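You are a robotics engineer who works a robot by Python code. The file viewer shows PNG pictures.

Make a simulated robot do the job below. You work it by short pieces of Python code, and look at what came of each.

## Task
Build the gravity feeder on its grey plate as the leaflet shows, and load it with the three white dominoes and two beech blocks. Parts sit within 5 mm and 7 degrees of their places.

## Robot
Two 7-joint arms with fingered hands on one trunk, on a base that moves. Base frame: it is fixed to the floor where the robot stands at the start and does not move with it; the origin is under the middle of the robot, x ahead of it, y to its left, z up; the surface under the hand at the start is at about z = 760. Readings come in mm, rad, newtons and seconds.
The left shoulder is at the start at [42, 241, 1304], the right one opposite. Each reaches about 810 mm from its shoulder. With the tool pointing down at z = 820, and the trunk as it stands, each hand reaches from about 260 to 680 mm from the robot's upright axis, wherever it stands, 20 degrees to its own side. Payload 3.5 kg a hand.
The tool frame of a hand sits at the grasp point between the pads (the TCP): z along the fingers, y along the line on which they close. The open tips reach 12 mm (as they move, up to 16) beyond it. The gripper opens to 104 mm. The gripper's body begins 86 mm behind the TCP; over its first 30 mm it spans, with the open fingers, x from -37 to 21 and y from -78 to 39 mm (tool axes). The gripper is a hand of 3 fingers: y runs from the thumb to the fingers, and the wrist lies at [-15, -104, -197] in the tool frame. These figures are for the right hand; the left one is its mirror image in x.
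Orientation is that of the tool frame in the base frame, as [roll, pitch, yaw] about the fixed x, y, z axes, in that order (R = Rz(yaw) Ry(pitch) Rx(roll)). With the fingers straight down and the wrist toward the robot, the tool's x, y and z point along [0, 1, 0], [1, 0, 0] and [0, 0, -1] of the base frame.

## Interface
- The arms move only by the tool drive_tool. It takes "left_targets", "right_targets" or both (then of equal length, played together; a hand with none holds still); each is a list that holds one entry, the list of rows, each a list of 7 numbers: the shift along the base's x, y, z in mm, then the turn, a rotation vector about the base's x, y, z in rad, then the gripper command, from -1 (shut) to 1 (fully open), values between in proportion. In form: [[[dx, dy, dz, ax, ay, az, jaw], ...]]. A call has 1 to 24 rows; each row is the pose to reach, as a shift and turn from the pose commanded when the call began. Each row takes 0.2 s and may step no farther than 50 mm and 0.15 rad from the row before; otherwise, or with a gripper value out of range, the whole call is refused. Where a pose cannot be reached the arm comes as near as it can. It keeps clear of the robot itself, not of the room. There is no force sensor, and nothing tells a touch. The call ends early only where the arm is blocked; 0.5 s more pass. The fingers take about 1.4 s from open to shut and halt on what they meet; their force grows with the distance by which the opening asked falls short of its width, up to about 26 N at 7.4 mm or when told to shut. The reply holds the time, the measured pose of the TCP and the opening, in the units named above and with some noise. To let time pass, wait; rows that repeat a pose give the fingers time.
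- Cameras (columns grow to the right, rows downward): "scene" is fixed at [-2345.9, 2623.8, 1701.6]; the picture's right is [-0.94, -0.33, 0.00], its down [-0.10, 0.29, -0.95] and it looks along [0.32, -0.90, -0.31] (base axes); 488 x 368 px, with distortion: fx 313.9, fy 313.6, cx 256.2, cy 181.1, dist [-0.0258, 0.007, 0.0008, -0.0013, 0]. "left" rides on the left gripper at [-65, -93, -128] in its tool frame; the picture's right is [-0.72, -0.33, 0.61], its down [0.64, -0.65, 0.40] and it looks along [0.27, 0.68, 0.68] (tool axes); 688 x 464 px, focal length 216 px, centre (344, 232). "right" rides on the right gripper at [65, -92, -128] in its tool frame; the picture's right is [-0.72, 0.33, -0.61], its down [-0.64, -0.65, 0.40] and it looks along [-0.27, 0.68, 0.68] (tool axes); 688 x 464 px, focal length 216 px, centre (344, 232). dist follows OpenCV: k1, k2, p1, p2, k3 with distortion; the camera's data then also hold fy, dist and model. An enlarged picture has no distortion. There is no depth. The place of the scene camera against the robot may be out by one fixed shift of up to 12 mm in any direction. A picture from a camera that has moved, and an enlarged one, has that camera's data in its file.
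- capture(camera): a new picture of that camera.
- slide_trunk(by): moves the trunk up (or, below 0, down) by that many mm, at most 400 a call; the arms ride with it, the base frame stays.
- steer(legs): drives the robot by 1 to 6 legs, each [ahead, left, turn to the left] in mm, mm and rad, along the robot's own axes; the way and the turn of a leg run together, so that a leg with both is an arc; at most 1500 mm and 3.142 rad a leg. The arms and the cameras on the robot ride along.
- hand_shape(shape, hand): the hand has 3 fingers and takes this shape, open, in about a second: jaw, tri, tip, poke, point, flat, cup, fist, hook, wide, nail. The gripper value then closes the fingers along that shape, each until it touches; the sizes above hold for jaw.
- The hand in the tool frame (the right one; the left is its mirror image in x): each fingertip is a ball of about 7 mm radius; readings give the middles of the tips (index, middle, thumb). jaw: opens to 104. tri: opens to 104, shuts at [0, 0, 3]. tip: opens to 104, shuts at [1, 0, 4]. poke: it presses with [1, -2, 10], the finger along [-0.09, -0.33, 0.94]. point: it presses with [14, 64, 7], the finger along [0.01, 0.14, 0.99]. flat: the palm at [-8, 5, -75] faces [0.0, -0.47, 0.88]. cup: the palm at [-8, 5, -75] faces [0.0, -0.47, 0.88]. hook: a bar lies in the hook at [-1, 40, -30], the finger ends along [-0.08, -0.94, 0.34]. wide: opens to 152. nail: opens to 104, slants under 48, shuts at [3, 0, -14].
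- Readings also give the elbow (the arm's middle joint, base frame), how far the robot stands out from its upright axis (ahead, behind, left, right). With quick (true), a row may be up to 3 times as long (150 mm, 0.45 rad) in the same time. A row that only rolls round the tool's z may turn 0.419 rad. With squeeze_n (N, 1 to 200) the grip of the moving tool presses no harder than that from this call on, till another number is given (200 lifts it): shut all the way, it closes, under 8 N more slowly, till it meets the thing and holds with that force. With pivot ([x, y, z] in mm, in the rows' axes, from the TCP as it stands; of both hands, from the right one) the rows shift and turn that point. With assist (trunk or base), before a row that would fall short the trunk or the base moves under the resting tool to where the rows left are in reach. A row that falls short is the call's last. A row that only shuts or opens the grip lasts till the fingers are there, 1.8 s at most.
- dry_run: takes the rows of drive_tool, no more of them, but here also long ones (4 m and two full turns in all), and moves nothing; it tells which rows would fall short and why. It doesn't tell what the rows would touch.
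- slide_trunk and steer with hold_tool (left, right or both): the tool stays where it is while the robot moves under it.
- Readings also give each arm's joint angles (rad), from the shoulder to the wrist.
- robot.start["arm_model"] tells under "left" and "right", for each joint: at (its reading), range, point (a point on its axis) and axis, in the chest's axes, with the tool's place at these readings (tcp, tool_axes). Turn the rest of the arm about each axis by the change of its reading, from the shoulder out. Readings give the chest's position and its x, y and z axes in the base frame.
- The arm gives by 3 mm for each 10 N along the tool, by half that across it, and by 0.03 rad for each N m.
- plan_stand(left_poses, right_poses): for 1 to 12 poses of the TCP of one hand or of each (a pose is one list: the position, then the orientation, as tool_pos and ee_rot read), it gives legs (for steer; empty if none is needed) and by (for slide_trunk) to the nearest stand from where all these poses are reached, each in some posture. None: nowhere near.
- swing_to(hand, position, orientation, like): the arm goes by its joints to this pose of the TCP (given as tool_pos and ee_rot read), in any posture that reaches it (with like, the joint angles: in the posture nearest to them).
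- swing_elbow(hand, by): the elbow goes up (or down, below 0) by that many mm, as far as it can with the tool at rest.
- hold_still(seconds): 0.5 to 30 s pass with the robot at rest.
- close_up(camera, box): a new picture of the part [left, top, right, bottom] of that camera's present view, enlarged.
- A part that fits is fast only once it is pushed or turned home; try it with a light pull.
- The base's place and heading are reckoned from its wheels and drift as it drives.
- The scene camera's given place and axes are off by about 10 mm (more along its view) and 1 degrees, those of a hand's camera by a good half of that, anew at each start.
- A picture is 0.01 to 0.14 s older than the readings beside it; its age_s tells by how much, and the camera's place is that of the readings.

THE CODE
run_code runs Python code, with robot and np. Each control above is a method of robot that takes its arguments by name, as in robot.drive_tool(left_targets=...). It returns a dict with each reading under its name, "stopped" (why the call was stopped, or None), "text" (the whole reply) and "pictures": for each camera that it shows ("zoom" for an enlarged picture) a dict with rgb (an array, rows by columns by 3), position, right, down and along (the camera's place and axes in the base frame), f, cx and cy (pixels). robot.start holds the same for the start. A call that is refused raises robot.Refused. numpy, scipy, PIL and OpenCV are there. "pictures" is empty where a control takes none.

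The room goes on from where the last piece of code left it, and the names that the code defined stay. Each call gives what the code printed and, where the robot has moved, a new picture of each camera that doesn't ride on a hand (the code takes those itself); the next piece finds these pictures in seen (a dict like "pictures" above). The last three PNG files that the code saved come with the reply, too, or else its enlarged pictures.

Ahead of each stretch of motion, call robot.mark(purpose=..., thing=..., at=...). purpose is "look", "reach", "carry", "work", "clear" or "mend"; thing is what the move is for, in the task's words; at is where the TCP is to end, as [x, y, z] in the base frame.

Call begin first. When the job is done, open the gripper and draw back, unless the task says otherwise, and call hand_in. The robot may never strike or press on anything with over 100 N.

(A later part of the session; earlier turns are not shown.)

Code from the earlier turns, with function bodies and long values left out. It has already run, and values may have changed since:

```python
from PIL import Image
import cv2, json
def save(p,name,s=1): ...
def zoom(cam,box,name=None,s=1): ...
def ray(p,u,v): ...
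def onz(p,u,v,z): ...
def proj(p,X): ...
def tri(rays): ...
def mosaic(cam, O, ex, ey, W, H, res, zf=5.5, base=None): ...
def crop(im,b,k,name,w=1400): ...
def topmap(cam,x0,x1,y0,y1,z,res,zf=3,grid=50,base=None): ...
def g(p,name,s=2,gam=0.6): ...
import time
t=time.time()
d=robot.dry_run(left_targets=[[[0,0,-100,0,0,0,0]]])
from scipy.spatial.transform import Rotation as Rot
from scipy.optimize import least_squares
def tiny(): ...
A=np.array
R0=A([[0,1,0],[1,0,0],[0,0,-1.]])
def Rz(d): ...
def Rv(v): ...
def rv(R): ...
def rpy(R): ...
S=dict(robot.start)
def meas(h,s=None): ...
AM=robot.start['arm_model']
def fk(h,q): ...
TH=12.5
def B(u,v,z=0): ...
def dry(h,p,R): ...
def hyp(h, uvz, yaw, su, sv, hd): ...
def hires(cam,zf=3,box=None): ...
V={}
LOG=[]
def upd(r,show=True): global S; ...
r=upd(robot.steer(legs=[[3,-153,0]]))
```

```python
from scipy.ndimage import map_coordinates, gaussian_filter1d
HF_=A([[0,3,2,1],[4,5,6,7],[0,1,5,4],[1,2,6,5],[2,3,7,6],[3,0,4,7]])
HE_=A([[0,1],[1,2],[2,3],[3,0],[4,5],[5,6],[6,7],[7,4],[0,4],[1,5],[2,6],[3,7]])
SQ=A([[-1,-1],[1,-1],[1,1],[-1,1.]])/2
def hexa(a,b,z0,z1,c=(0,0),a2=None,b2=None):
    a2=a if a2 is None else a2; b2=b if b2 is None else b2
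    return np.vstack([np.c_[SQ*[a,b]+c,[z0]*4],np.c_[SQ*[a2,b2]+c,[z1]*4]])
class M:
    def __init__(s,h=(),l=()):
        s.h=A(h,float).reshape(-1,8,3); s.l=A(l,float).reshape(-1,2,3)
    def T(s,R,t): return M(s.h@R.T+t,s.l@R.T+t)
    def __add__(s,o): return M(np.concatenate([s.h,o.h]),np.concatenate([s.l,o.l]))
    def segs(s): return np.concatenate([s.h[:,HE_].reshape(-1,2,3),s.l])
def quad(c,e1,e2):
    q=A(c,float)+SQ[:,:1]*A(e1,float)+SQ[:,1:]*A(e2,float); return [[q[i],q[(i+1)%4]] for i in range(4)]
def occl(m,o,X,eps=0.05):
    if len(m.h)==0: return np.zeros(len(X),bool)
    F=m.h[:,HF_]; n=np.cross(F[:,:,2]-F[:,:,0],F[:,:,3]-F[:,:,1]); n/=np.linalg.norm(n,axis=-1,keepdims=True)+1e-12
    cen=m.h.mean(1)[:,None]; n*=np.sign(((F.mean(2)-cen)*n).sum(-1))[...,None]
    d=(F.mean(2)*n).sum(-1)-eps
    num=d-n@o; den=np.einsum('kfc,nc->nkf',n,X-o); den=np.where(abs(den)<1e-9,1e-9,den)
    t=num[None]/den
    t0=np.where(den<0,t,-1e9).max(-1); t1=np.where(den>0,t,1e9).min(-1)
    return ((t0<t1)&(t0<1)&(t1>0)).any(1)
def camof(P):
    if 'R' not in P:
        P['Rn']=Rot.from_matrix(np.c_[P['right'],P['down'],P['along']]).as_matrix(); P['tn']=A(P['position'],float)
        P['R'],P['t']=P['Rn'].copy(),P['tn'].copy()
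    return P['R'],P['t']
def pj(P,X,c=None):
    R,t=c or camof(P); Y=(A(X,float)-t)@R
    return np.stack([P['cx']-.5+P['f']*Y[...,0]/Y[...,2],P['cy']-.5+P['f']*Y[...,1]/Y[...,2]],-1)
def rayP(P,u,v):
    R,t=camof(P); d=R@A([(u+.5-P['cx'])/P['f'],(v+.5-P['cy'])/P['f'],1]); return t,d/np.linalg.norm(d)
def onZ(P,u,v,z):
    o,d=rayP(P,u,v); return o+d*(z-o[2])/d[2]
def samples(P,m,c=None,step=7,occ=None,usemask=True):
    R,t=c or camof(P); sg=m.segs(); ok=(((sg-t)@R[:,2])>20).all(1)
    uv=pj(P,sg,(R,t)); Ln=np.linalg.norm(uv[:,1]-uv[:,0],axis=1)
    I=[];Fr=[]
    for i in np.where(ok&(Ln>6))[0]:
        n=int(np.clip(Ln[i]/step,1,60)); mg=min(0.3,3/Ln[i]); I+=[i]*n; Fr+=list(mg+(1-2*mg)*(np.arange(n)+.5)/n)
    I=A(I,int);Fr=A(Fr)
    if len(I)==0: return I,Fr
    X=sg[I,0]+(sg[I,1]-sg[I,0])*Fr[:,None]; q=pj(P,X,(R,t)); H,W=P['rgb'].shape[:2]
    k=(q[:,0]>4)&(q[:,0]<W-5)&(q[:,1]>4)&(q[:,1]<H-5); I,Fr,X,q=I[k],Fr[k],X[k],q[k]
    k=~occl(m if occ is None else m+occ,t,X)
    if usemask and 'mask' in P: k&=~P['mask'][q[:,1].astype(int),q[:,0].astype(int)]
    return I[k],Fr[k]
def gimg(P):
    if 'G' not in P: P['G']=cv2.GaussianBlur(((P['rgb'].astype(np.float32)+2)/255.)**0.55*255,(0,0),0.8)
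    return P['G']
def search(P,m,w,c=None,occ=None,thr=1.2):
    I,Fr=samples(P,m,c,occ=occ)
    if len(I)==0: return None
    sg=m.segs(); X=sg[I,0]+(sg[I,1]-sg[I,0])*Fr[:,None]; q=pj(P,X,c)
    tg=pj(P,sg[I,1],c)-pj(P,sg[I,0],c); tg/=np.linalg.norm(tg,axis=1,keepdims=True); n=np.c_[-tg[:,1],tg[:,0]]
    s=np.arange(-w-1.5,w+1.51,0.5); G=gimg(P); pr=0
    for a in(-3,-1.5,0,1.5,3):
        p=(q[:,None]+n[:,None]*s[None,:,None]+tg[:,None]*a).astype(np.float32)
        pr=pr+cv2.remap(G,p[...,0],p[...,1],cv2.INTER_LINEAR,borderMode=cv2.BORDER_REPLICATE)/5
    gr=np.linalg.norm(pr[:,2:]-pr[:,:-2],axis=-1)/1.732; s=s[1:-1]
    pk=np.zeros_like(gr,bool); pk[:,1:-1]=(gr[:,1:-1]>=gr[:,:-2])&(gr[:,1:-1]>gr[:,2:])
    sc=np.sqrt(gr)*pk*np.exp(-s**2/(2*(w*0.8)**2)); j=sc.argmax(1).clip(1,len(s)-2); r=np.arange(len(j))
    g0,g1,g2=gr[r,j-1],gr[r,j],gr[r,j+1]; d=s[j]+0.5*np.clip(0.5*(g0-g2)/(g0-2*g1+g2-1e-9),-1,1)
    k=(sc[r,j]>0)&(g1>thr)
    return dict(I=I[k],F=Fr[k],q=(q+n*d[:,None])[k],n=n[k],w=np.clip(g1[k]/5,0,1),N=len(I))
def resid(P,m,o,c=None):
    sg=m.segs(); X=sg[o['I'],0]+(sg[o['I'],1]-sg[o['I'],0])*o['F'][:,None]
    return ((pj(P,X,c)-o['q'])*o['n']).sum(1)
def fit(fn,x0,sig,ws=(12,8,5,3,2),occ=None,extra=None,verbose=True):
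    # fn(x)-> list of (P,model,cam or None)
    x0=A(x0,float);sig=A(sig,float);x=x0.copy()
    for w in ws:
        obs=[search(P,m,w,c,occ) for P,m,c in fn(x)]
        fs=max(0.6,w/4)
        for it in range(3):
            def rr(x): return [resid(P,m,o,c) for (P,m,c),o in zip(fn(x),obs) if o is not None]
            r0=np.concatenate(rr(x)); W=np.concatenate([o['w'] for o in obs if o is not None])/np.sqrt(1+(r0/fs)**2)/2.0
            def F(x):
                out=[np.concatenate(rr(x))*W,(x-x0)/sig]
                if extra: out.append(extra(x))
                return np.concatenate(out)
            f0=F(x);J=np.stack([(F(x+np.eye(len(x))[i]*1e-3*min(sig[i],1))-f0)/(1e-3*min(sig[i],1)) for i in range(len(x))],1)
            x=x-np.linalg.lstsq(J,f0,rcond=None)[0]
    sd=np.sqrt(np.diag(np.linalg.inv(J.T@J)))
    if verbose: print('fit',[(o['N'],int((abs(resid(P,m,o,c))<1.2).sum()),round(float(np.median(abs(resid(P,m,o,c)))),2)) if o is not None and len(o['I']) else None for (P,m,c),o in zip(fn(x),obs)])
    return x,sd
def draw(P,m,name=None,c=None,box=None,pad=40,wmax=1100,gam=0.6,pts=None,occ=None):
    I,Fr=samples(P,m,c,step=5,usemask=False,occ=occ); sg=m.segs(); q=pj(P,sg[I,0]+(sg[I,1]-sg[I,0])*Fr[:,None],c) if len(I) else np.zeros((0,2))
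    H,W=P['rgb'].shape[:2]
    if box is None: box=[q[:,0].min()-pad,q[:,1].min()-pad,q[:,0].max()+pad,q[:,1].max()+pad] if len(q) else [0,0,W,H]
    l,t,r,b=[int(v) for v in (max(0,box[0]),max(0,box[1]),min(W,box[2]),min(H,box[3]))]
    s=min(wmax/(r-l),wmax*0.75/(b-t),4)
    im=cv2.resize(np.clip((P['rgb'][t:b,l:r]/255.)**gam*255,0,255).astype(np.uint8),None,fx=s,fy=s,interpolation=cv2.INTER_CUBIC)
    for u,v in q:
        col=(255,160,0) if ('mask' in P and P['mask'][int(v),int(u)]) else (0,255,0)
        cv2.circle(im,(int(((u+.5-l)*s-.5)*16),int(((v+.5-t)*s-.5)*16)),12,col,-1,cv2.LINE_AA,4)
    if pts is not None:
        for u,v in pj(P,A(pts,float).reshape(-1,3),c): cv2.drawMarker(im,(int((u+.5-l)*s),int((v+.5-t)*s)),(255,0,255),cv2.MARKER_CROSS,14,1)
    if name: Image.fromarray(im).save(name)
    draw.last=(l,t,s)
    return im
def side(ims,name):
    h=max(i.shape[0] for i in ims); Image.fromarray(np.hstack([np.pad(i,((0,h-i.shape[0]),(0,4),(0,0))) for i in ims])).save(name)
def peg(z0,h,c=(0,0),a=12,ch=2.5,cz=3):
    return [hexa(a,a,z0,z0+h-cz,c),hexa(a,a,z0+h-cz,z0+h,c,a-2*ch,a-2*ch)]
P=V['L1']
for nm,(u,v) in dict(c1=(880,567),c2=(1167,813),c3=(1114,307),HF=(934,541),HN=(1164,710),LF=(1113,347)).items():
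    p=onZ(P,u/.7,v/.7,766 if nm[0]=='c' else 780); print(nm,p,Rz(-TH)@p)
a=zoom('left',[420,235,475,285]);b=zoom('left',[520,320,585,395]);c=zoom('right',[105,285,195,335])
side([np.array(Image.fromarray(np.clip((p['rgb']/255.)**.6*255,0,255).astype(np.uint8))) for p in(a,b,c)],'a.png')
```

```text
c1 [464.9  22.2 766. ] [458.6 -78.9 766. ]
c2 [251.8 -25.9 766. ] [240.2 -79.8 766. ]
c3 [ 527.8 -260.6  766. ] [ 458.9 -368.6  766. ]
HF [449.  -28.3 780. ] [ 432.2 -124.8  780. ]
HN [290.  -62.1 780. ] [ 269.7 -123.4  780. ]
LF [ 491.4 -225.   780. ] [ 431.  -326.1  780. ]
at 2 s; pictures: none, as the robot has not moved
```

View /workdir/runs/start0/a.png

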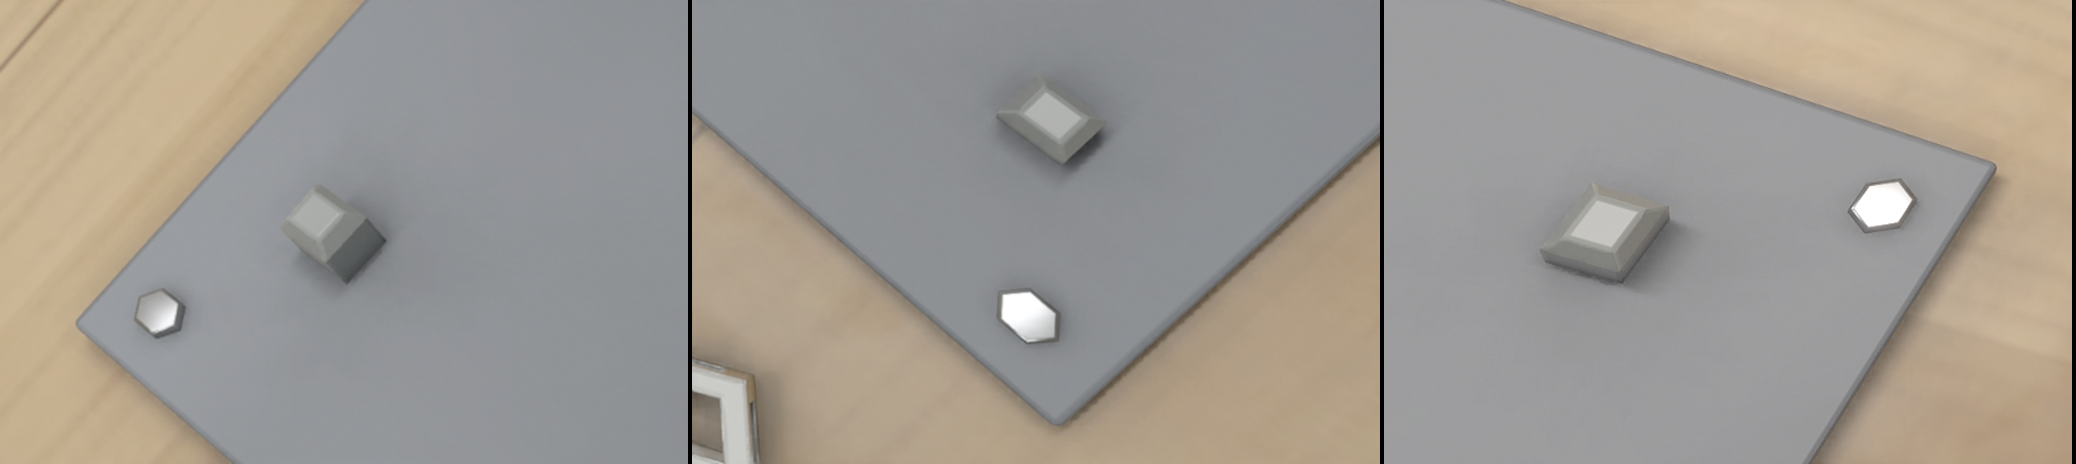

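```python
def side(ims,name,wmax=1600):
    h=max(i.shape[0] for i in ims); a=np.hstack([np.pad(i,((0,h-i.shape[0]),(0,4),(0,0))) for i in ims])
    if a.shape[1]>wmax: a=cv2.resize(a,None,fx=wmax/a.shape[1],fy=wmax/a.shape[1],interpolation=cv2.INTER_AREA)
    Image.fromarray(a).save(name)
PEG={'HF':(80,100),'HN':(-80,100),'LF':(80,-100),'LN':(-80,-100)}
def plate(a=220,b=290,th=6,h=14,pa=12,ch=2.5,cz=3,pegs=PEG):
    hs=[hexa(a,b,-th,0)]
    for k in pegs: hs+=peg(0,h,PEG[k],pa,ch,cz)
    return M(hs)
def pose(x): return Rv(A(x[3:6])*np.pi/180),A(x[:3],float)
def pnp(P,X,uv):
    R,t=camof(P)
    f=lambda x:np.r_[(pj(P,X,(Rv(x[3:]/100)@R,t+x[:3]))-uv).ravel(),x[:3]/50,x[3:]/0.5]
    x=least_squares(f,np.zeros(6)).x; return Rv(x[3:]/100)@R,t+x[:3]
# put each camera in the plate frame, first guess
def toW(P,c,th):
    camof(P); Rw=Rz(th); P['R']=Rw.T@P['Rn']; P['t']=Rw.T@(P['tn']-c)
c0=B(349,-224,766)
for k in V: toW(V[k],c0,TH)
def cs(P,x): return Rv(A(x[3:6])*np.pi/180)@P['R'],P['t']+x[:3]
def setc(P,x): P['R'],P['t']=cs(P,x)
cl={'L1':([[110,145,0],[-110,145,0],[110,-145,0],[80,100,14],[-80,100,14],[80,-100,14]],A([(880,567),(1167,813),(1114,307),(934,541),(1164,710),(1113,347)])/.7),
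'L0':([[110,145,0],[110,-145,0],[80,100,14],[80,-100,14]],A([(979,436),(1238,148),(1050,398),(1258,179)])*1.5),
'R0':([[110,145,0],[110,-145,0],[80,100,14],[80,-100,14]],A([(62,563),(536,699),(105,637),(468,724)])*1.5),
'R1':([[110,-145,0],[80,-100,14]],A([(388,632),(282,648)])/.7)}
for k in cl:
    P=V[k]; P['R'],P['t']=pnp(P,A(cl[k][0],float),cl[k][1]); print(k,pj(P,cl[k][0])-cl[k][1],P['t'])
ks=['L0','L1','R0','R1']
fn=lambda x:[(V[k],plate(*x[:7]),cs(V[k],x[7+6*i:13+6*i])) for i,k in enumerate(ks)]
x,sd=fit(fn,[220,290,6,14,12,2.5,3]+[0]*24,[3,3,2,2,1,1,1]+[10,10,10,.7,.7,.7]*4,ws=(6,4,3,2,2))
np.set_printoptions(precision=2)
print(x[:7],sd[:7]);print(x[7:].reshape(-1,6));print(sd[7:].reshape(-1,6))
for i,k in enumerate(ks): setc(V[k],x[7+6*i:13+6*i])
draw(V['L1'],plate(*x[:7]),'a.png',wmax=1400);
```

```text
L1 [[-1.4 -2.2]
 [-0.7  1.6]
 [-0.7 -2.1]
 [ 2.2  2.4]
 [ 0.5 -2.2]
 [ 0.1  2.3]] [-84.9 132.7 394.6]
L0 [[-3.2 -1.2]
 [ 3.  -2.4]
 [ 4.3  1.4]
 [-4.1  1.9]] [-53.2 278.9 389.4]
R0 [[-1.2 -2. ]
 [-2.2 -2.5]
 [ 1.7  1.6]
 [ 1.3  2.7]] [ 61.9  -6.  402.9]
R1 [[-0.1 -0.7]
 [ 0.1  0.6]] [  31.4 -146.7  409.6]
fit [(289, 264, 0.16), (450, 427, 0.16), (288, 264, 0.12), (183, 181, 0.25)]
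[219.51 288.37   0.38  16.97  11.04   2.54   2.95] [0.25 0.3  0.43 0.51 0.13 0.14 0.5 ]
[[  0.87  -1.7    0.34  -0.     0.35   0.21]
 [  3.    -1.18  -1.49   0.01   0.31   0.02]
 [  3.75   8.43  -4.7   -0.98   0.44  -0.13]
 [  3.29   5.39 -10.91  -0.59   0.23  -0.29]]
[[2.08 0.91 1.49 0.16 0.26 0.07]
 [1.08 0.99 0.81 0.14 0.15 0.04]
 [2.49 2.1  0.49 0.28 0.36 0.05]
 [3.48 3.41 2.41 0.49 0.52 0.09]]
at 2 s; pictures: a.png
```

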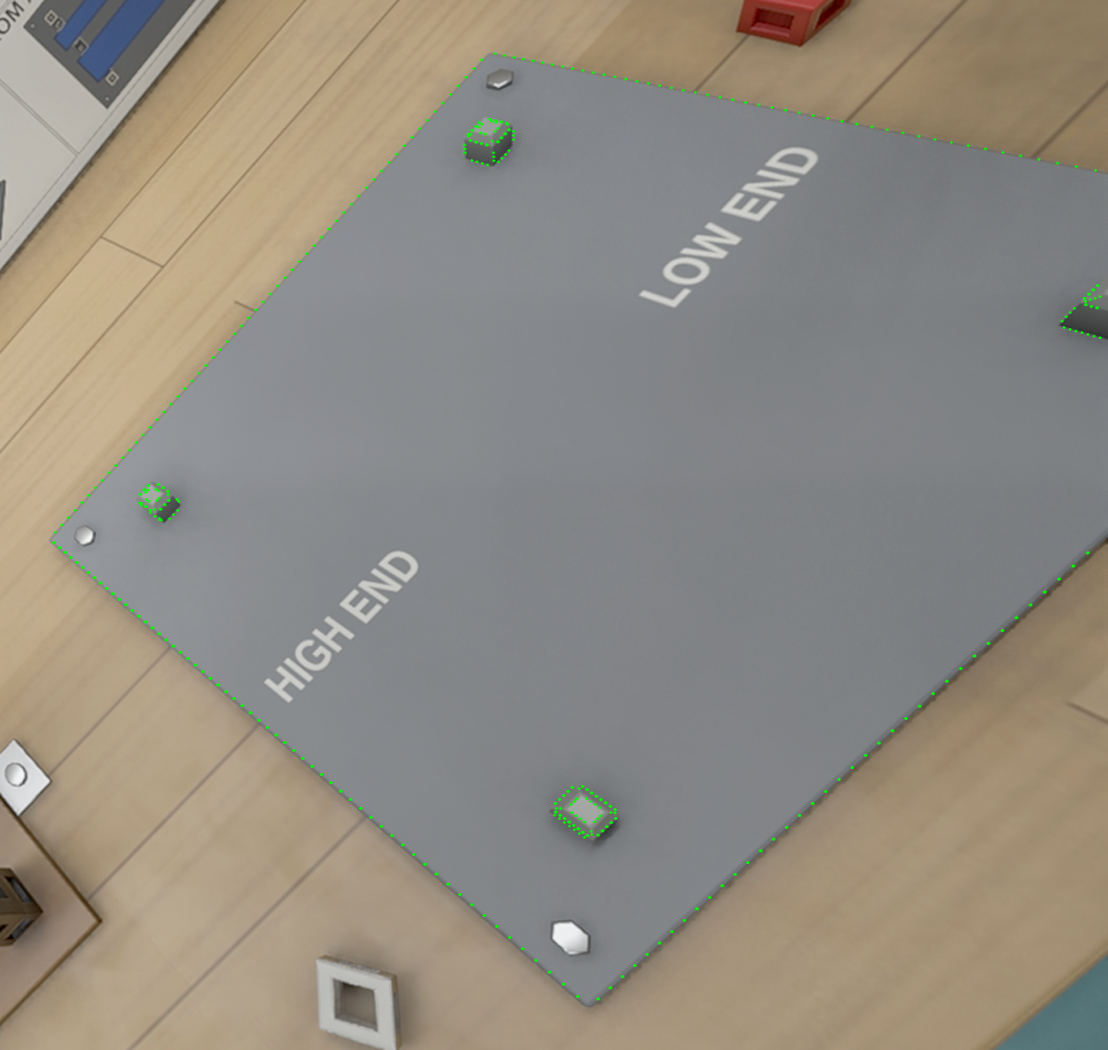

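```python
def post(H=80,w=20,ph=36,win=True):
    hs=[hexa(w,w,0,H)]+peg(H,ph,(0,0),11,2.5,3); l=[]
    if win:
        for d in ([1,0,0],[0,1,0],[-1,0,0],[0,-1,0]):
            d=A(d,float);e=np.cross([0,0,1],d)
            for z in np.arange(30,H,20): l+=quad(d*(w/2+.02)+[0,0,z],e*8,[0,0,8])
    return M(hs,l)
P=V['L0']
for (u,v) in [(1038,630),(872,793),(897,523)]: print(onZ(P,u*1.5,v*1.5,0))
for (u,v) in [(853,518),(795,586),(947,597),(900,680),(830,745)]: print(onZ(P,u*1.5,v*1.5,116),onZ(P,u*1.5,v*1.5,76))
for a,b in [((830,745),(703,882)),((900,680),(759,824))]:
    print(tri([rayP(V['L0'],a[0]*1.5,a[1]*1.5),rayP(V['L1'],b[0]/.7,b[1]/.7)]))
print(tri([rayP(V['L0'],1038*1.5,630*1.5),rayP(V['L1'],905/.7,769/.7)]))
```

```text
[ -9.63 245.84   0.  ]
[ -8.77 409.9    0.  ]
[108.2 243.3   0. ]
[ 83.62 267.55 116.  ] [103.49 266.14  76.  ]
[ 81.9  326.86 116.  ] [101.52 334.12  76.  ]
[ 14.06 269.72 116.  ] [ 23.76 268.63  76.  ]
[  3.13 319.79 116.  ] [ 11.24 326.02  76.  ]
[  5.38 373.31 116.  ] [ 13.82 387.35  76.  ]
(array([ 13.82, 387.57,  75.42]), [0.12, 0.12])
(array([ 11.53, 325.52,  78.33]), [0.77, 0.77])
(array([ -9.1 , 245.49,  -4.26]), [0.07, 0.07])
at 2 s; pictures: none, as the robot has not moved
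```

```python
RK=[(1,0,80),(1,1,80),(1,2,80),(0,0,80),(0,1,40),(0,2,40)]
def rack(x,which=range(6),board=True):
    # x: u0,v0,z0,yaw,du,dv,ph, board cu,cv,a,b
    m=M([hexa(x[9],x[10],-0.3,0,(x[7],x[8]))]) if board else M()
    for i in which:
        a,b,H=RK[i]; m=m+post(H,20,x[6]).T(np.eye(3),A([a*x[4],b*x[5],0]))
    return m.T(Rz(x[3]),A(x[:3]))
def handmask(P,poly,s=1.):
    m=np.zeros(P['rgb'].shape[:2],np.uint8); cv2.fillPoly(m,[(A(poly)*s).astype(np.int32)],1); P['mask']=m>0
pL=[(0,400),(480,335),(570,350),(695,435),(660,490),(600,460),(680,570),(780,660),(810,735),(770,755),(700,725),(470,590),(390,725),(180,928),(0,928)]
for k in('L0','L1'): handmask(V[k],pL,1.5)
ks=['L0','L1']
fn=lambda x:[(V[k],plate(220,289,0.3,x[11],11)+rack(x[:11]),cs(V[k],x[12+6*i:18+6*i])) for i,k in enumerate(ks)]
x,sd=fit(fn,[13,268,0,0,70,60,36,35,60,120,168,16.5]+[0]*12,[3,3,3,1,2,2,2,3,3,3,3,1]+[3,3,3,.4,.4,.4]*2,ws=(14,10,6,4,3,2,2))
print(x[:12],sd[:12]);print(x[12:].reshape(-1,6));print(sd[12:].reshape(-1,6))
side([draw(V[k],rack(x[:11]),c=cs(V[k],x[12+6*i:18+6*i]),wmax=900) for i,k in enumerate(ks)],'a.png')
```

```text
fit [(1142, 1076, 0.35), (1044, 938, 0.29)]
[ 14.58 270.12   1.3    0.1   69.91  59.96  36.61  34.94  59.79 119.31 169.44  17.36] [0.22 0.16 0.59 0.05 0.18 0.16 0.29 0.18 0.25 0.33 0.42 0.27]
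[[ 0.77 -0.05  4.54  0.24  0.29  0.08]
 [-0.13  0.31  0.79 -0.01  0.   -0.02]]
[[0.61 0.4  0.53 0.07 0.08 0.03]
 [0.71 0.54 0.36 0.07 0.1  0.03]]
at 2 s; pictures: a.png
```

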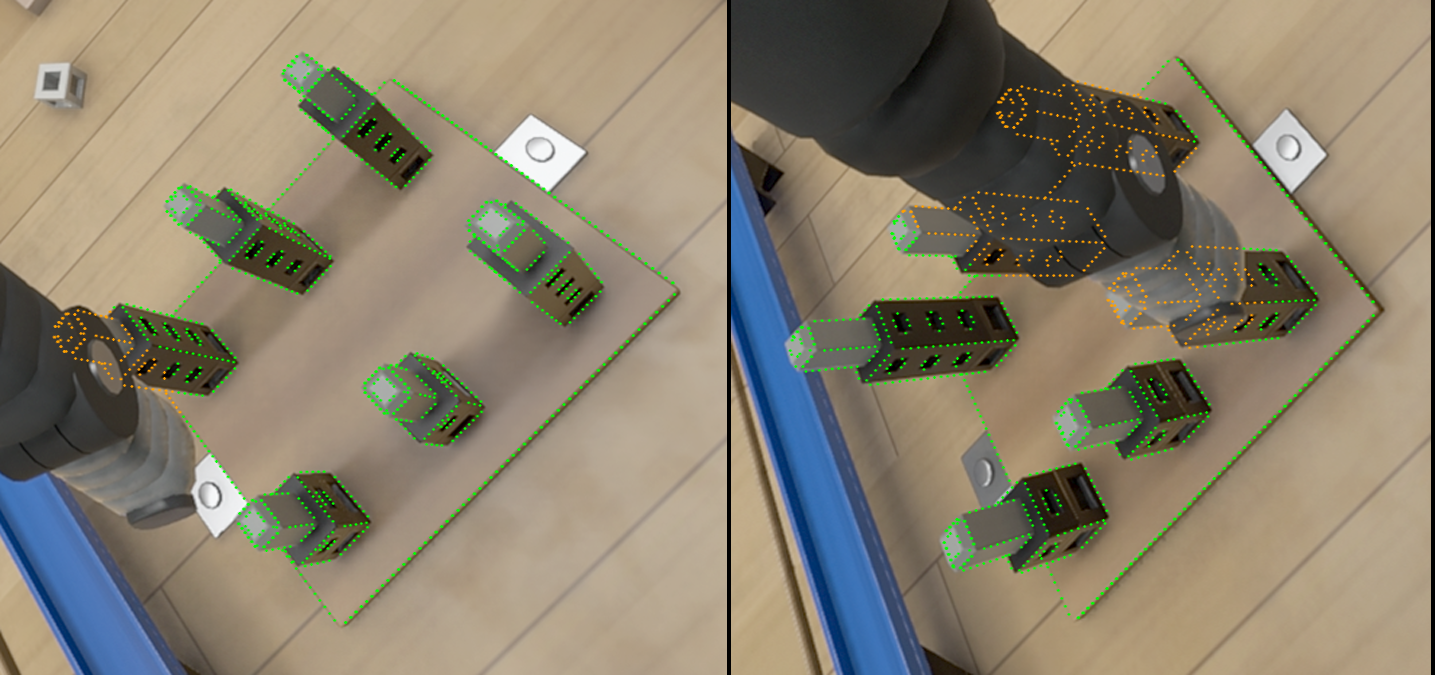

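```python
for i,k in enumerate(ks): setc(V[k],x[12+6*i:18+6*i])
RACK=A([14.7,270,1.0,0.05,70,60,37,35,60,119.3,169.4])
PL=plate(219.6,289,0.3,17,11)
# nominal mount (tool frame)
MN={}
for h,kk in(('left',('L0','L1')),('right',('R0','R1'))):
    Rs=[];ts=[]
    for k in kk:
        P=V[k];p,R=meas(h,P['S']);Rs.append(R.T@P['Rn']);ts.append(R.T@(P['tn']-p))
    print(ts); MN[h]=(Rot.from_matrix(Rs).mean().as_matrix(),A([-65,-93,-128.]) if h=='left' else A([65,-92,-128.]))
    print(MN[h][0].T*100)
for k in V:
    P=V[k]; Rw=P['Rn']@P['R'].T; print(k,np.degrees(rv(Rw)),P['tn']-Rw@P['t'])
def tips(P,c,box):
    h=P['cam'];T=A(P['S'][h+'_fingertips']); im=draw(P,M(),c=c,box=box,wmax=700); l,t,s=draw.last
    for X in T:
        u,v=pj(P,X,c); d=(X-c[1])/np.linalg.norm(X-c[1]); e1=np.cross(d,[0,0,1]);e1/=np.linalg.norm(e1);e2=np.cross(d,e1)
        a=np.linspace(0,6.28,40)[:,None]
        for u,v in np.vstack([pj(P,X+7*(np.cos(a)*e1+np.sin(a)*e2),c),[[u,v]]]): cv2.circle(im,(int((u-l)*s),int((v-t)*s)),1,(0,255,0),-1)
    return im
side([tips(V['L0'],MN['left'],[1040,960,1300,1200]),tips(V['L0'],MN['left'],[850,560,1100,780])],'a.png')
side([tips(V['R0'],MN['right'],[780,960,1040,1200]),tips(V['R0'],MN['right'],[970,560,1220,780])],'b.png')
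```

```text
[array([ -65.08,  -93.32, -128.15]), array([ -64.1 ,  -90.95, -127.76])]
[[-71.83 -32.67  61.42]
 [ 64.18 -65.2   40.37]
 [ 26.86  68.42  67.8 ]]
[array([  66.69,  -92.16, -129.31]), array([  65.47,  -92.03, -129.81])]
[[-71.94  32.61 -61.33]
 [-64.05 -65.3   40.42]
 [-26.87  68.36  67.86]]
L0 [ 0.11 -0.34 12.33] [ 386.62 -142.3   767.47]
R0 [ 0.36 -0.25 12.54] [ 380.59 -135.42  771.24]
L1 [-0.01 -0.23 12.44] [ 389.29 -142.59  767.9 ]
R1 [ 0.61 -0.13 12.68] [ 381.39 -136.6   771.94]
at 2 s; pictures: a.png, b.png
```

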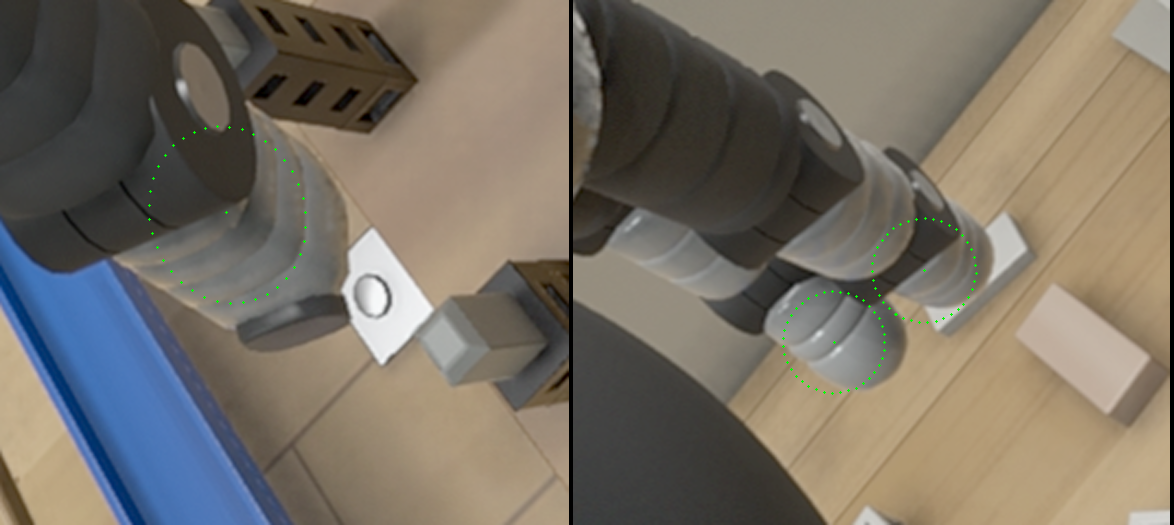

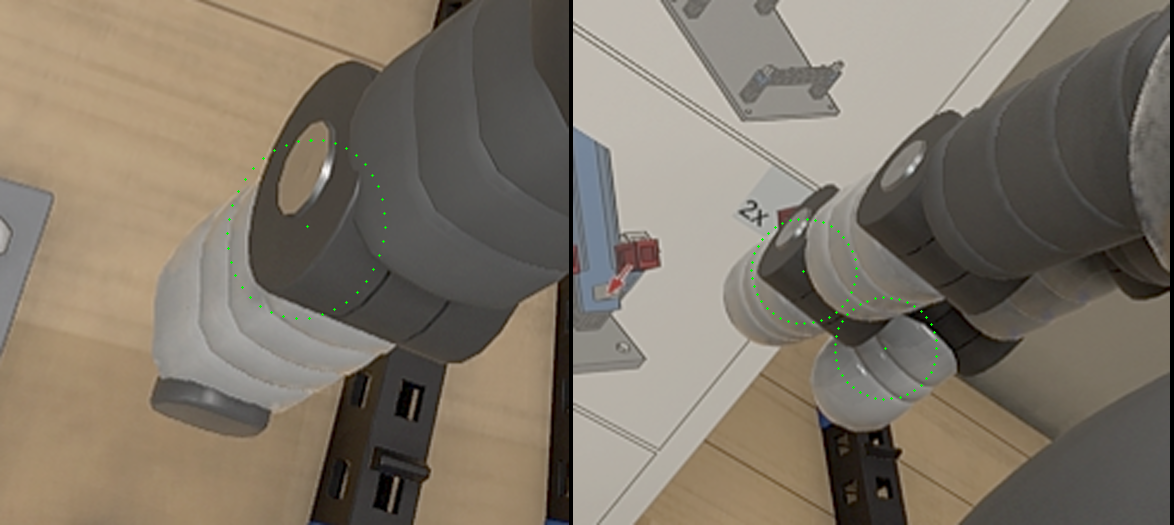

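```python
FT={'left':[(V['L0'],2,(1040+275/2.1875,960+250/2.1875),1.5),(V['L0'],0,(850+369/2.386,560+258/2.386),1.0),(V['L0'],1,(850+284/2.386,560+338/2.386),1.0)],
'right':[(V['R0'],2,(780+225/2.1875,960+330/2.1875),1.5),(V['R0'],0,(970+202/2.386,560+295/2.386),1.0),(V['R0'],1,(970+290/2.386,560+380/2.386),1.0)]}
for k,st,sp,sr in(('L0',0,.7,.1),('L1',1,.7,.1),('R0',0,2.5,.35),('R1',1,3.5,.5)): V[k].update(stand=st,sp=sp,sr=sr)
STAND=1; ST={0:A([385,-140,12.45]),1:A([386,-140,12.45])}; ZW=768.; MT={h:MN[h] for h in MN}
def toolrep(P):
    h=P['cam']; R=P['Rn']@MN[h][0].T; p1=P['tn']-R@MN[h][1]; p2,R2=meas(h,P['S'])
    return (p1+p2)/2,R
def handeye(verbose=True):
    global ZW
    vs=[P for P in V.values() if 'sp' in P]; sts=sorted({P['stand'] for P in vs})
    def un(x):
        mt={h:(Rv(np.radians(x[6*i+3:6*i+6]))@MN[h][0],MN[h][1]+x[6*i:6*i+3]) for i,h in enumerate(('left','right'))}
        return mt,x[12],{s:x[15+3*i:18+3*i] for i,s in enumerate(sts)}
    def f(x,raw=False):
        mt,z,st=un(x);o=[];rw=[]
        for P in vs:
            s=st[P['stand']];Rw=Rv(np.radians([x[13],x[14],0]))@Rz(s[2]);p,R=toolrep(P);Rm,tm=mt[P['cam']]
            Rt=Rw@P['R']@Rm.T; pt=Rw@P['t']+[s[0],s[1],z]-Rt@tm
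            e=np.r_[pt-p,np.degrees(rv(Rt@R.T))];rw.append(e)
            o+=[e[:3]/np.hypot(.7,P['sp']*.7),e[3:]/np.hypot(.07,P['sr'])]
        for h in FT:
            for P,i,uv,sg in FT[h]:
                X=A(P['S'][h+'_fingertips'][i]); o.append((pj(P,X,mt[h])-uv)*np.linalg.norm(X-mt[h][1])/P['f']/sg)
        if raw: return rw
        return np.concatenate(o+[x[0:3]/4,x[3:6]/.4,x[6:9]/4,x[9:12]/.4,x[13:15]/.1])
    x0=np.r_[np.zeros(12),ZW,0,0,np.concatenate([ST[s] for s in sts])]
    r=least_squares(f,x0,loss='soft_l1',f_scale=2);x=r.x;sd=np.sqrt(np.diag(np.linalg.inv(r.jac.T@r.jac)))
    mt,ZW,st=un(x);MT.update(mt);ST.update(st)
    if verbose:
        print('L',x[:6],sd[:6]);print('R',x[6:12],sd[6:12]);print('z,tilt',x[12:15],'stand',ST[STAND])
    return {k:e for k,e in zip([k for k,P in V.items() if 'sp' in P],f(x,True))}
print(handeye())
def W2B(p,R=None):
    s=ST[STAND];Rw=Rz(s[2]);q=Rw@A(p,float)+[s[0],s[1],ZW]
    return q if R is None else (q,Rw@R)
def B2W(p,R=None):
    s=ST[STAND];Rw=Rz(s[2]);q=Rw.T@(A(p,float)-[s[0],s[1],ZW])
    return q if R is None else (q,Rw.T@R)
def toolW(P):
    Rm,tm=MT[P['cam']];R=P['R']@Rm.T; return P['t']-R@tm,R
def shot(h,name,zf=3,box=None):
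    P=hires(h,zf,box);camof(P);p,R=B2W(*toolrep(P));Rm,tm=MT[h]
    P['R'],P['t']=R@Rm,p+R@tm;P['stand']=STAND;V[name]=P;return P
CMD={h:(toolrep(V[k])[0],Rz(0.11)@R0) for h,k in(('left','L1'),('right','R1'))}
JAW={'left':1.,'right':1.}
def jw(w): return float(np.clip(w/52-1,-1,1))
def path(h,wps,v=40,w=0.12,ease=True,rnd=25):
    # wps: list of (p_base,R_base,jaw); returns rows on a rounded path
    p0,Rr=CMD[h];Ps=[p0]+[A(q[0],float) for q in wps];Rs=[Rr]+[q[1] for q in wps];Js=[JAW[h]]+[q[2] for q in wps]
    vv=v if isinstance(v,(list,tuple)) else [v]*len(wps)
    cost=[max(np.linalg.norm(Ps[i+1]-Ps[i])/vv[i],np.linalg.norm(rv(Rs[i+1]@Rs[i].T))/w,1e-6) for i in range(len(wps))]
    cum=np.r_[0,np.cumsum(cost)];n=int(np.ceil(cum[-1]-1e-6));n=max(n,1)
    ts=np.linspace(0,cum[-1],n+1)[1:]
    if ease and n>2: ts=np.linspace(0,1,n+2)[1:];ts=cum[-1]*np.interp(ts,[0,1/(n+1),n/(n+1),1],[0,.5/n,1-.5/n,1])
    out=[]
    for t in ts:
        i=min(np.searchsorted(cum,t-1e-9)-1,len(wps)-1);i=max(i,0);a=min((t-cum[i])/cost[i],1)
        out.append((Ps[i]+(Ps[i+1]-Ps[i])*a,Rv(rv(Rs[i+1]@Rs[i].T)*a)@Rs[i],Js[i]+(Js[i+1]-Js[i])*a))
    return out
def rowsof(h,ps):
    p0,Rr=CMD[h];return [[float(a) for a in np.r_[p-p0,rv(R@Rr.T),np.clip(j,-1,1)]] for p,R,j in ps]
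def play(ps,check=True,**kw):
    # ps: dict hand -> list of poses
    n=max(len(p) for p in ps.values());ps={h:p+[p[-1]]*(n-len(p)) for h,p in ps.items()}
    nc=int(np.ceil(n/24));b=np.linspace(0,n,nc+1).astype(int)
    for c in range(nc):
        tg={h+'_targets':[rowsof(h,p[b[c]:b[c+1]])] for h,p in ps.items()}
        if check:
            d=robot.dry_run(**tg)['text']
            if 'every row is in reach' not in d: print('DRY:',d[:700]);return None
        r=upd(robot.drive_tool(**tg,**kw))
        for h,p in ps.items(): q=p[b[c+1]-1];CMD[h]=(q[0],q[1]);JAW[h]=q[2]
        if r.get('stopped'): print(r['text']);return r
    for h in ps:
        p,R=meas(h);print(h,'W',B2W(p),'err',p-CMD[h][0],np.degrees(rv(R@CMD[h][1].T)),'w',S[h+'_gripper_width'])
    return r
def RW(yaw): return Rz(yaw)@R0
def wp(p,R,j): q,Rb=W2B(p,R);return (q,Rb,j)
def mark(pu,th,pW): robot.mark(purpose=pu,thing=th,at=[round(float(a)) for a in W2B(pW)])
print(B2W(CMD['left'][0]),B2W(CMD['right'][0]))
```

```text
L [ 3.22  3.87  0.03  0.24 -0.07 -0.12] [1.09 1.14 1.31 0.13 0.12 0.22]
R [-1.99  9.63  1.78  0.07 -0.31  0.02] [1.09 1.14 1.29 0.24 0.25 0.26]
z,tilt [767.68   0.01  -0.03] stand [ 390.91 -139.94   12.56]
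{'L0': array([ 0.02, -0.15,  0.14, -0.07,  0.06,  0.  ]), 'R0': array([-0.07,  0.73, -1.51, -0.07,  0.11, -0.07]), 'L1': array([ 0.02, -0.22,  0.13,  0.06, -0.04, -0.  ]), 'R1': array([-0.19,  2.14,  0.19, -0.3 , -0.04, -0.1 ])}
[ 17.98 173.15 265.65] [ 100.79 -223.6   272.74]
at 2 s; pictures: none, as the robot has not moved
```

```python
def rackpos(i): a,b,H=RK[i];return Rz(RACK[3])@A([a*70,b*60,0])+RACK[:3]
pB=rackpos(1)
mark('reach','long post',pB+[0,-2.5,63])
play({'left':path('left',[wp(pB+[-5,-12,175],RW(0),jw(55)),wp(pB+[0,-2.5,135],RW(0),jw(46))])})
P=shot('left','L2')
ONRACK=[0,1,2,3,4,5];BUILT=M();PEGS=list(PEG)
def scene(): return plate(219.6,289,0.3,17,11,pegs=PEGS)+rack(RACK,ONRACK)+BUILT
draw(P,scene(),'a.png',box=[0,0,2064,1392],wmax=1500);print(S['left_fingertips'])
```

```text
left W [ 81.78 326.27 137.02] err [-2.52 -1.89  1.02] [-0.16  0.18  0.17] w 44.7
[[-4.7, 29.3, 3.1], [11.0, 31.2, 3.8], [-0.7, -28.4, 1.4]]
at 4 s; pictures: scene, a.png
```

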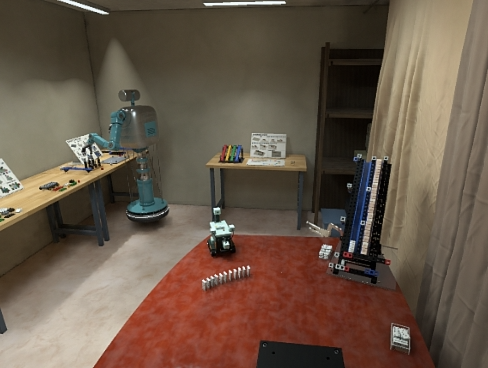

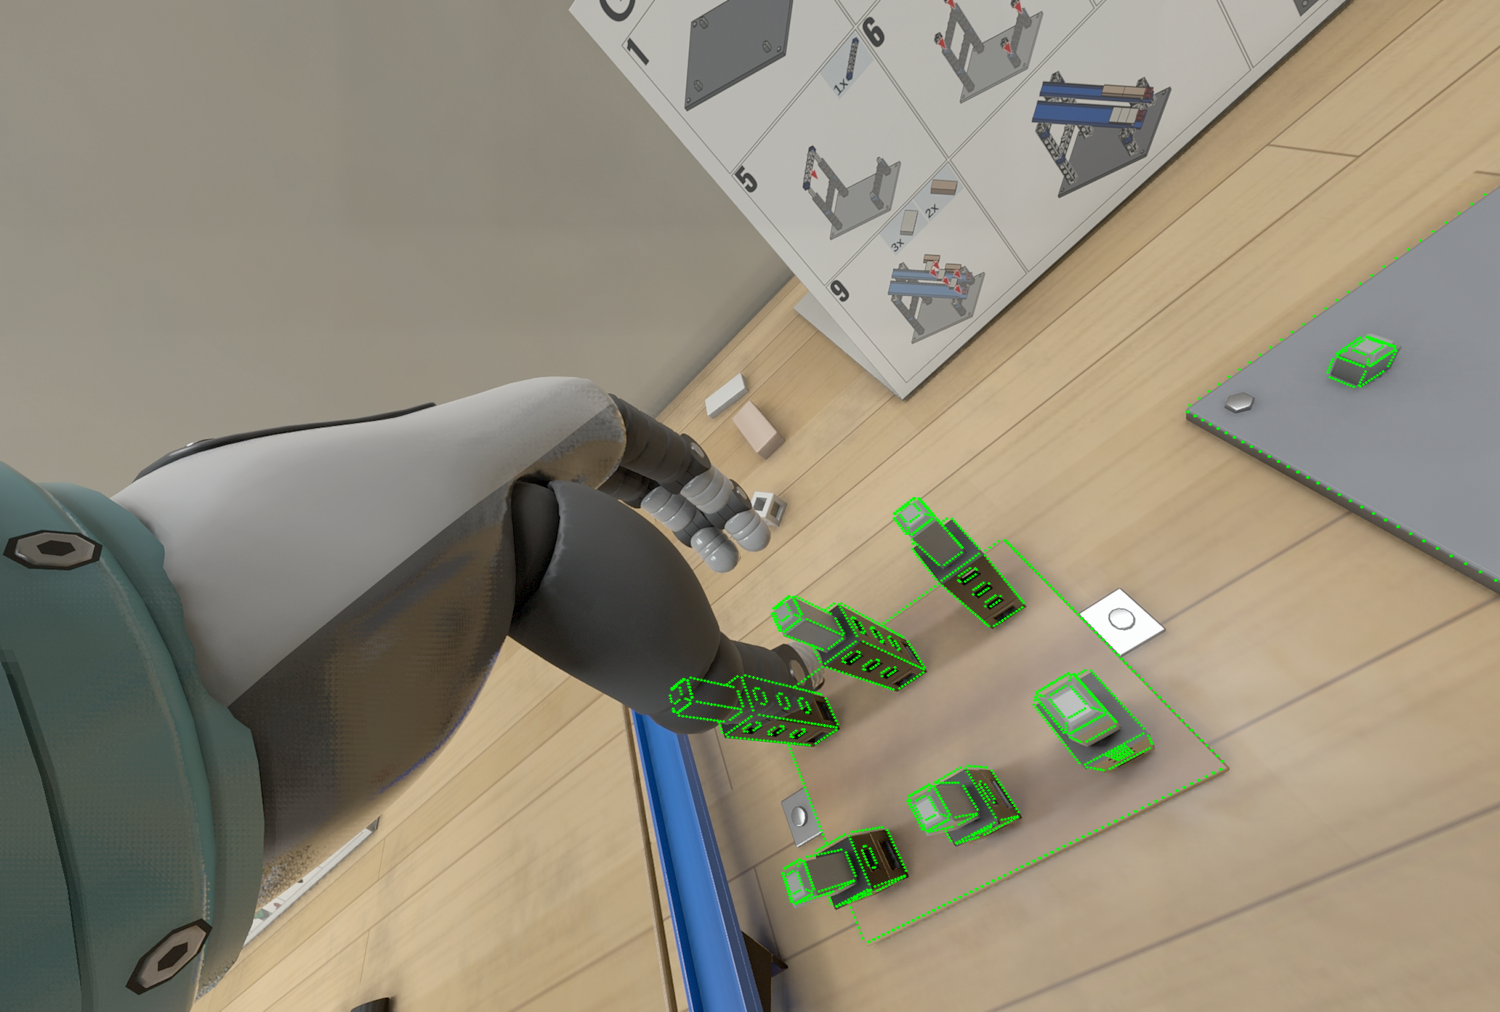

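```python
def automask(P):
    h=P['cam'];T=A(P['S'][h+'_fingertips']);m=np.zeros(P['rgb'].shape[:2],np.uint8);c=MT[h]
    s=P['f']/215.7
    def cv(q):
        q=A(q,float)*688/1500
        if h=='right': q[:,0]=688-q[:,0]
        return (q-[344,232])*s+[P['cx'],P['cy']]
    body=cv([(0,450),(540,365),(640,395),(700,440),(640,510),(720,590),(735,650),(715,735),(660,745),(510,650),(390,820),(190,1012),(0,1012)])
    cv2.fillPoly(m,[body.astype(np.int32)],1)
    for X,b,r in((T[0],(620,420),11),(T[1],(600,470),11),(T[2],(660,660),13)):
        q=pj(P,X,c);rr=r*P['f']/np.linalg.norm(X-c[1])*1.1;bb=cv([b])[0]
        cv2.line(m,tuple(int(a) for a in q),tuple(int(a) for a in bb),1,int(2*rr))
    P['mask']=m>0
def loc(P,m=None,ws=(8,5,3,2,2),add=True,occ=None,sig=(2,2,2,.3,.3,.3)):
    if 'mask' not in P: automask(P)
    m=m or scene()
    x,sd=fit(lambda x:[(P,m,cs(P,x))],[0]*6,sig,ws=ws,occ=occ);setc(P,x)
    if add: P.update(sp=float(sd[:3].max()*1.5),sr=float(sd[3:].max()*1.5))
    p,R=toolW(P);print('loc d',x,'sd',sd,'\n tool W',p,np.degrees(rv(R@R0.T)))
loc(P);print(handeye())
def vbox(P,pts,pad,c=None):
    q=pj(P,pts,c);return [q[:,0].min()-pad,q[:,1].min()-pad,q[:,0].max()+pad,q[:,1].max()+pad]
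T=A(S['left_fingertips'])
a=tips(P,MT['left'],vbox(P,T[:2],60,MT['left']));print(draw.last);b=tips(P,MT['left'],vbox(P,T[2:],100,MT['left']));print(draw.last)
side([a,b],'a.png')
```

```text
fit [(1510, 1202, 0.49)]
loc d [ 1.74  0.27  0.51  0.    0.21 -0.08] sd [0.12 0.1  0.09 0.02 0.03 0.02] 
 tool W [ 83.28 326.39 136.82] [-0.15  0.4   0.12]
L [ 2.88  4.04 -0.35  0.34 -0.06 -0.2 ] [0.95 1.09 1.24 0.11 0.1  0.18]
R [-2.15  9.67  1.82  0.08 -0.3  -0.04] [1.08 1.14 1.28 0.24 0.25 0.25]
z,tilt [767.75   0.02  -0.02] stand [ 390.68 -140.36   12.69]
{'L0': array([-0.02, -0.16,  0.04, -0.07, -0.03, -0.01]), 'R0': array([ 0.11,  0.79, -1.42, -0.06,  0.11, -0.05]), 'L1': array([-0.44, -0.55,  0.  ,  0.06, -0.12,  0.06]), 'R1': array([ 0.01,  2.08,  0.25, -0.29, -0.04, -0.02]), 'L2': array([ 0.3 ,  0.21,  0.14, -0.02,  0.09, -0.02])}
(933, 676, 3.523489932885906)
(999, 823, 2.625)
at 4 s; pictures: a.png
```

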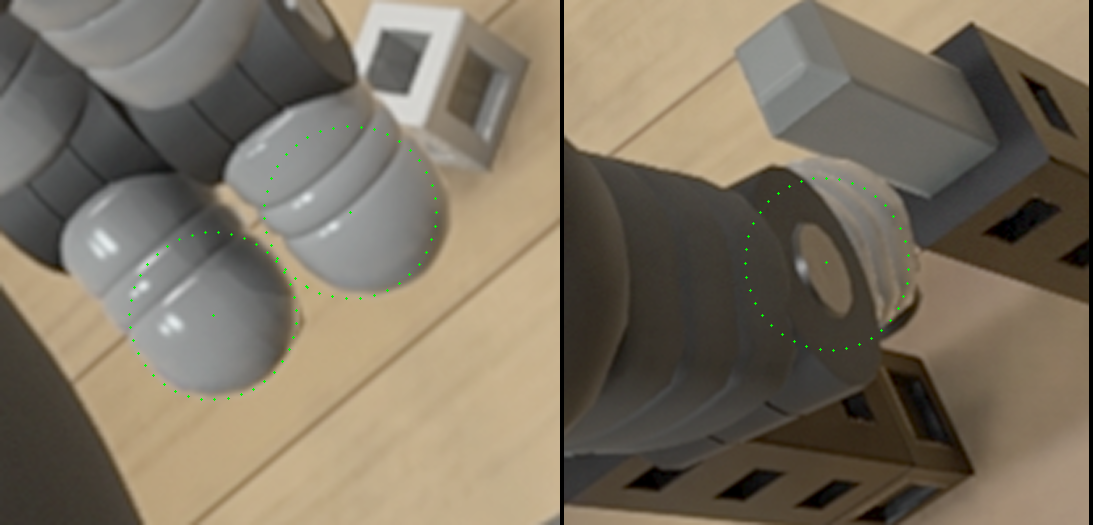

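```python
OFF={h:(np.zeros(3),np.eye(3)) for h in CMD}
def sync(P):
    h=P['cam'];p,R=W2B(*toolW(P));OFF[h]=(CMD[h][0]-p,CMD[h][1]@R.T);print('OFF',OFF[h][0],np.degrees(rv(OFF[h][1])))
def wq(h,p,R,j):
    q,Rb=W2B(p,R);return (q+OFF[h][0],OFF[h][1]@Rb,j)
def nowW(h): return B2W(CMD[h][0]-OFF[h][0],OFF[h][1].T@CMD[h][1])
def seq(h,parts):
    # parts: list of (waypoints,v) or ('jaw',value); one flowing list of rows
    keep=(CMD[h],JAW[h]);out=[]
    for wps,v in parts:
        if isinstance(wps,str): ps=[(CMD[h][0],CMD[h][1],v)]
        else: ps=path(h,[wq(h,*w) for w in wps],v)
        out+=ps;CMD[h]=ps[-1][:2];JAW[h]=ps[-1][2]
    CMD[h],JAW[h]=keep;return out
sync(P)
tg=pB+[0,-2.5,63]
play({'left':seq('left',[([(tg+[0,0,50],RW(0),jw(44)),(tg,RW(0),jw(44))],25),('jaw',-1)])})
P=shot('left','L3');loc(P,rack(RACK,[0,2,3,4,5])+plate(219.6,289,0.3,17,11),occ=rack(RACK,[1],False));print(S['left_fingertips'])
draw(P,rack(RACK,[1],False),'a.png',pad=120,wmax=1000);
```

```text
OFF [ 2.03  1.62 -0.65] [ 0.22 -0.26 -0.18]
left W [ 83.55 328.94  62.95] err [-3.41 -0.51 -0.4 ] [-0.05  0.03  0.22] w 12.9
fit [(1732, 1375, 0.44)]
loc d [ 0.51 -0.88 -0.13 -0.05  0.06 -0.01] sd [0.04 0.04 0.05 0.02 0.02 0.01] 
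 tool W [ 84.75 328.29  63.4 ] [ 0.01 -0.35  0.11]
[[-11.7, 11.2, 4.5], [11.6, 12.4, 4.2], [0.2, -15.7, 3.4]]
at 7 s; pictures: scene, a.png
```

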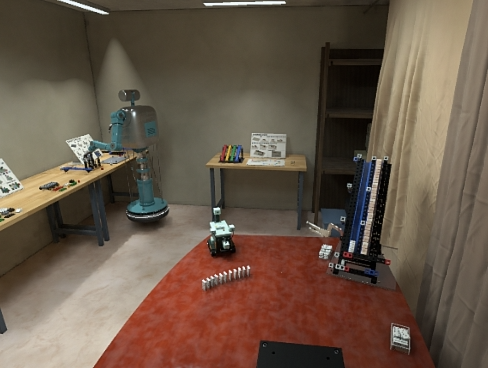

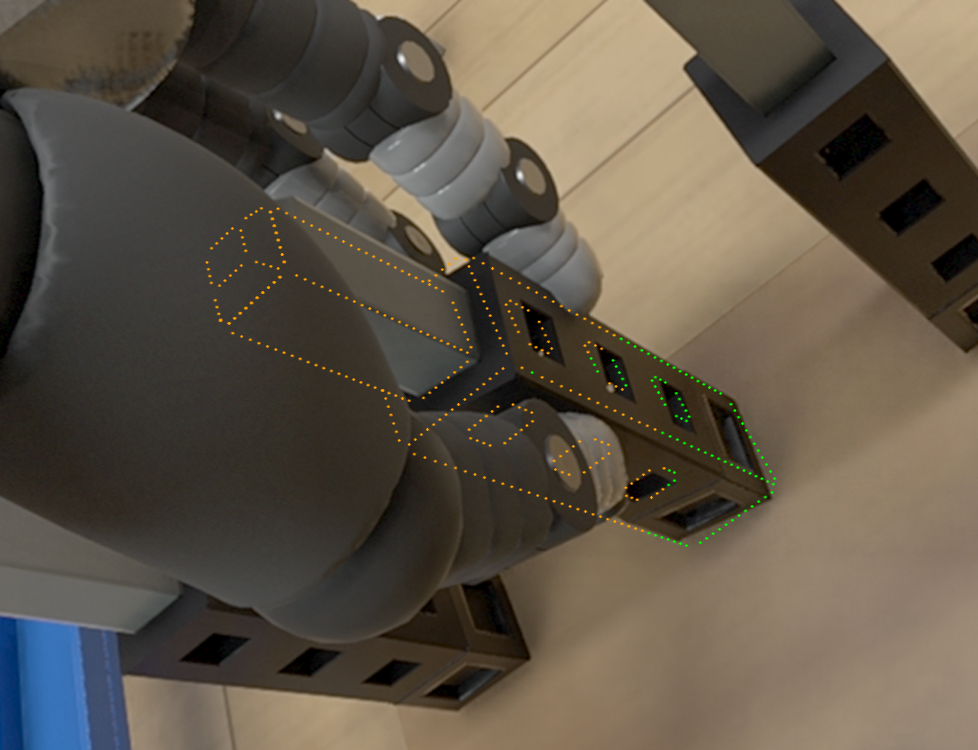

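```python
def polymask(P,polys,last=None):
    l,t,s=last or draw.last;m=np.zeros(P['rgb'].shape[:2],np.uint8)
    for q in polys: cv2.fillPoly(m,[(A(q)/s+[l,t]).astype(np.int32)],1)
    P['mask']=m>0
polymask(P,[[(0,90),(200,140),(340,260),(415,400),(540,395),(610,415),(630,480),(590,540),(450,600),(330,650),(0,500)]])
def fitobj(Ps,m,R,t,sig=(2,2,2,3,3,5),ws=(12,8,5,3,2,2),occ=None,piv=(0,0,0),verbose=True):
    piv=A(piv,float)
    def T(x):
        Rn=Rv(np.radians(x[3:6]))@R;return Rn,t+R@piv+x[:3]-Rn@piv
    x,sd=fit(lambda x:[(P,m.T(*T(x)),None) for P in Ps],[0]*6,sig,ws=ws,occ=occ,verbose=verbose)
    if verbose: print('obj d',x,'sd',sd)
    return T(x)
Rp,tp=fitobj([P],post(80,20,37),Rz(8),pB,sig=(1,1,.5,3,3,10));print(tp-pB,np.degrees(rv(Rp)))
pt,Rt=toolW(P)
a=draw(P,post(80,20,37).T(Rp,tp),pad=80,wmax=900,pts=pt+A(S['left_fingertips'])@Rt.T)
z=zoom('left',[310,235,410,320]);side([a,np.clip((z['rgb']/255.)**.5*255,0,255).astype(np.uint8)],'a.png')
```

```text
fit [(171, 146, 0.56)]
obj d [  0.51   0.49  -0.07   1.66  -0.56 -16.18] sd [0.28 0.21 0.46 0.19 0.23 0.57]
[ 0.51  0.49 -0.07] [ 1.61 -0.68 -8.18]
at 7 s; pictures: a.png
```

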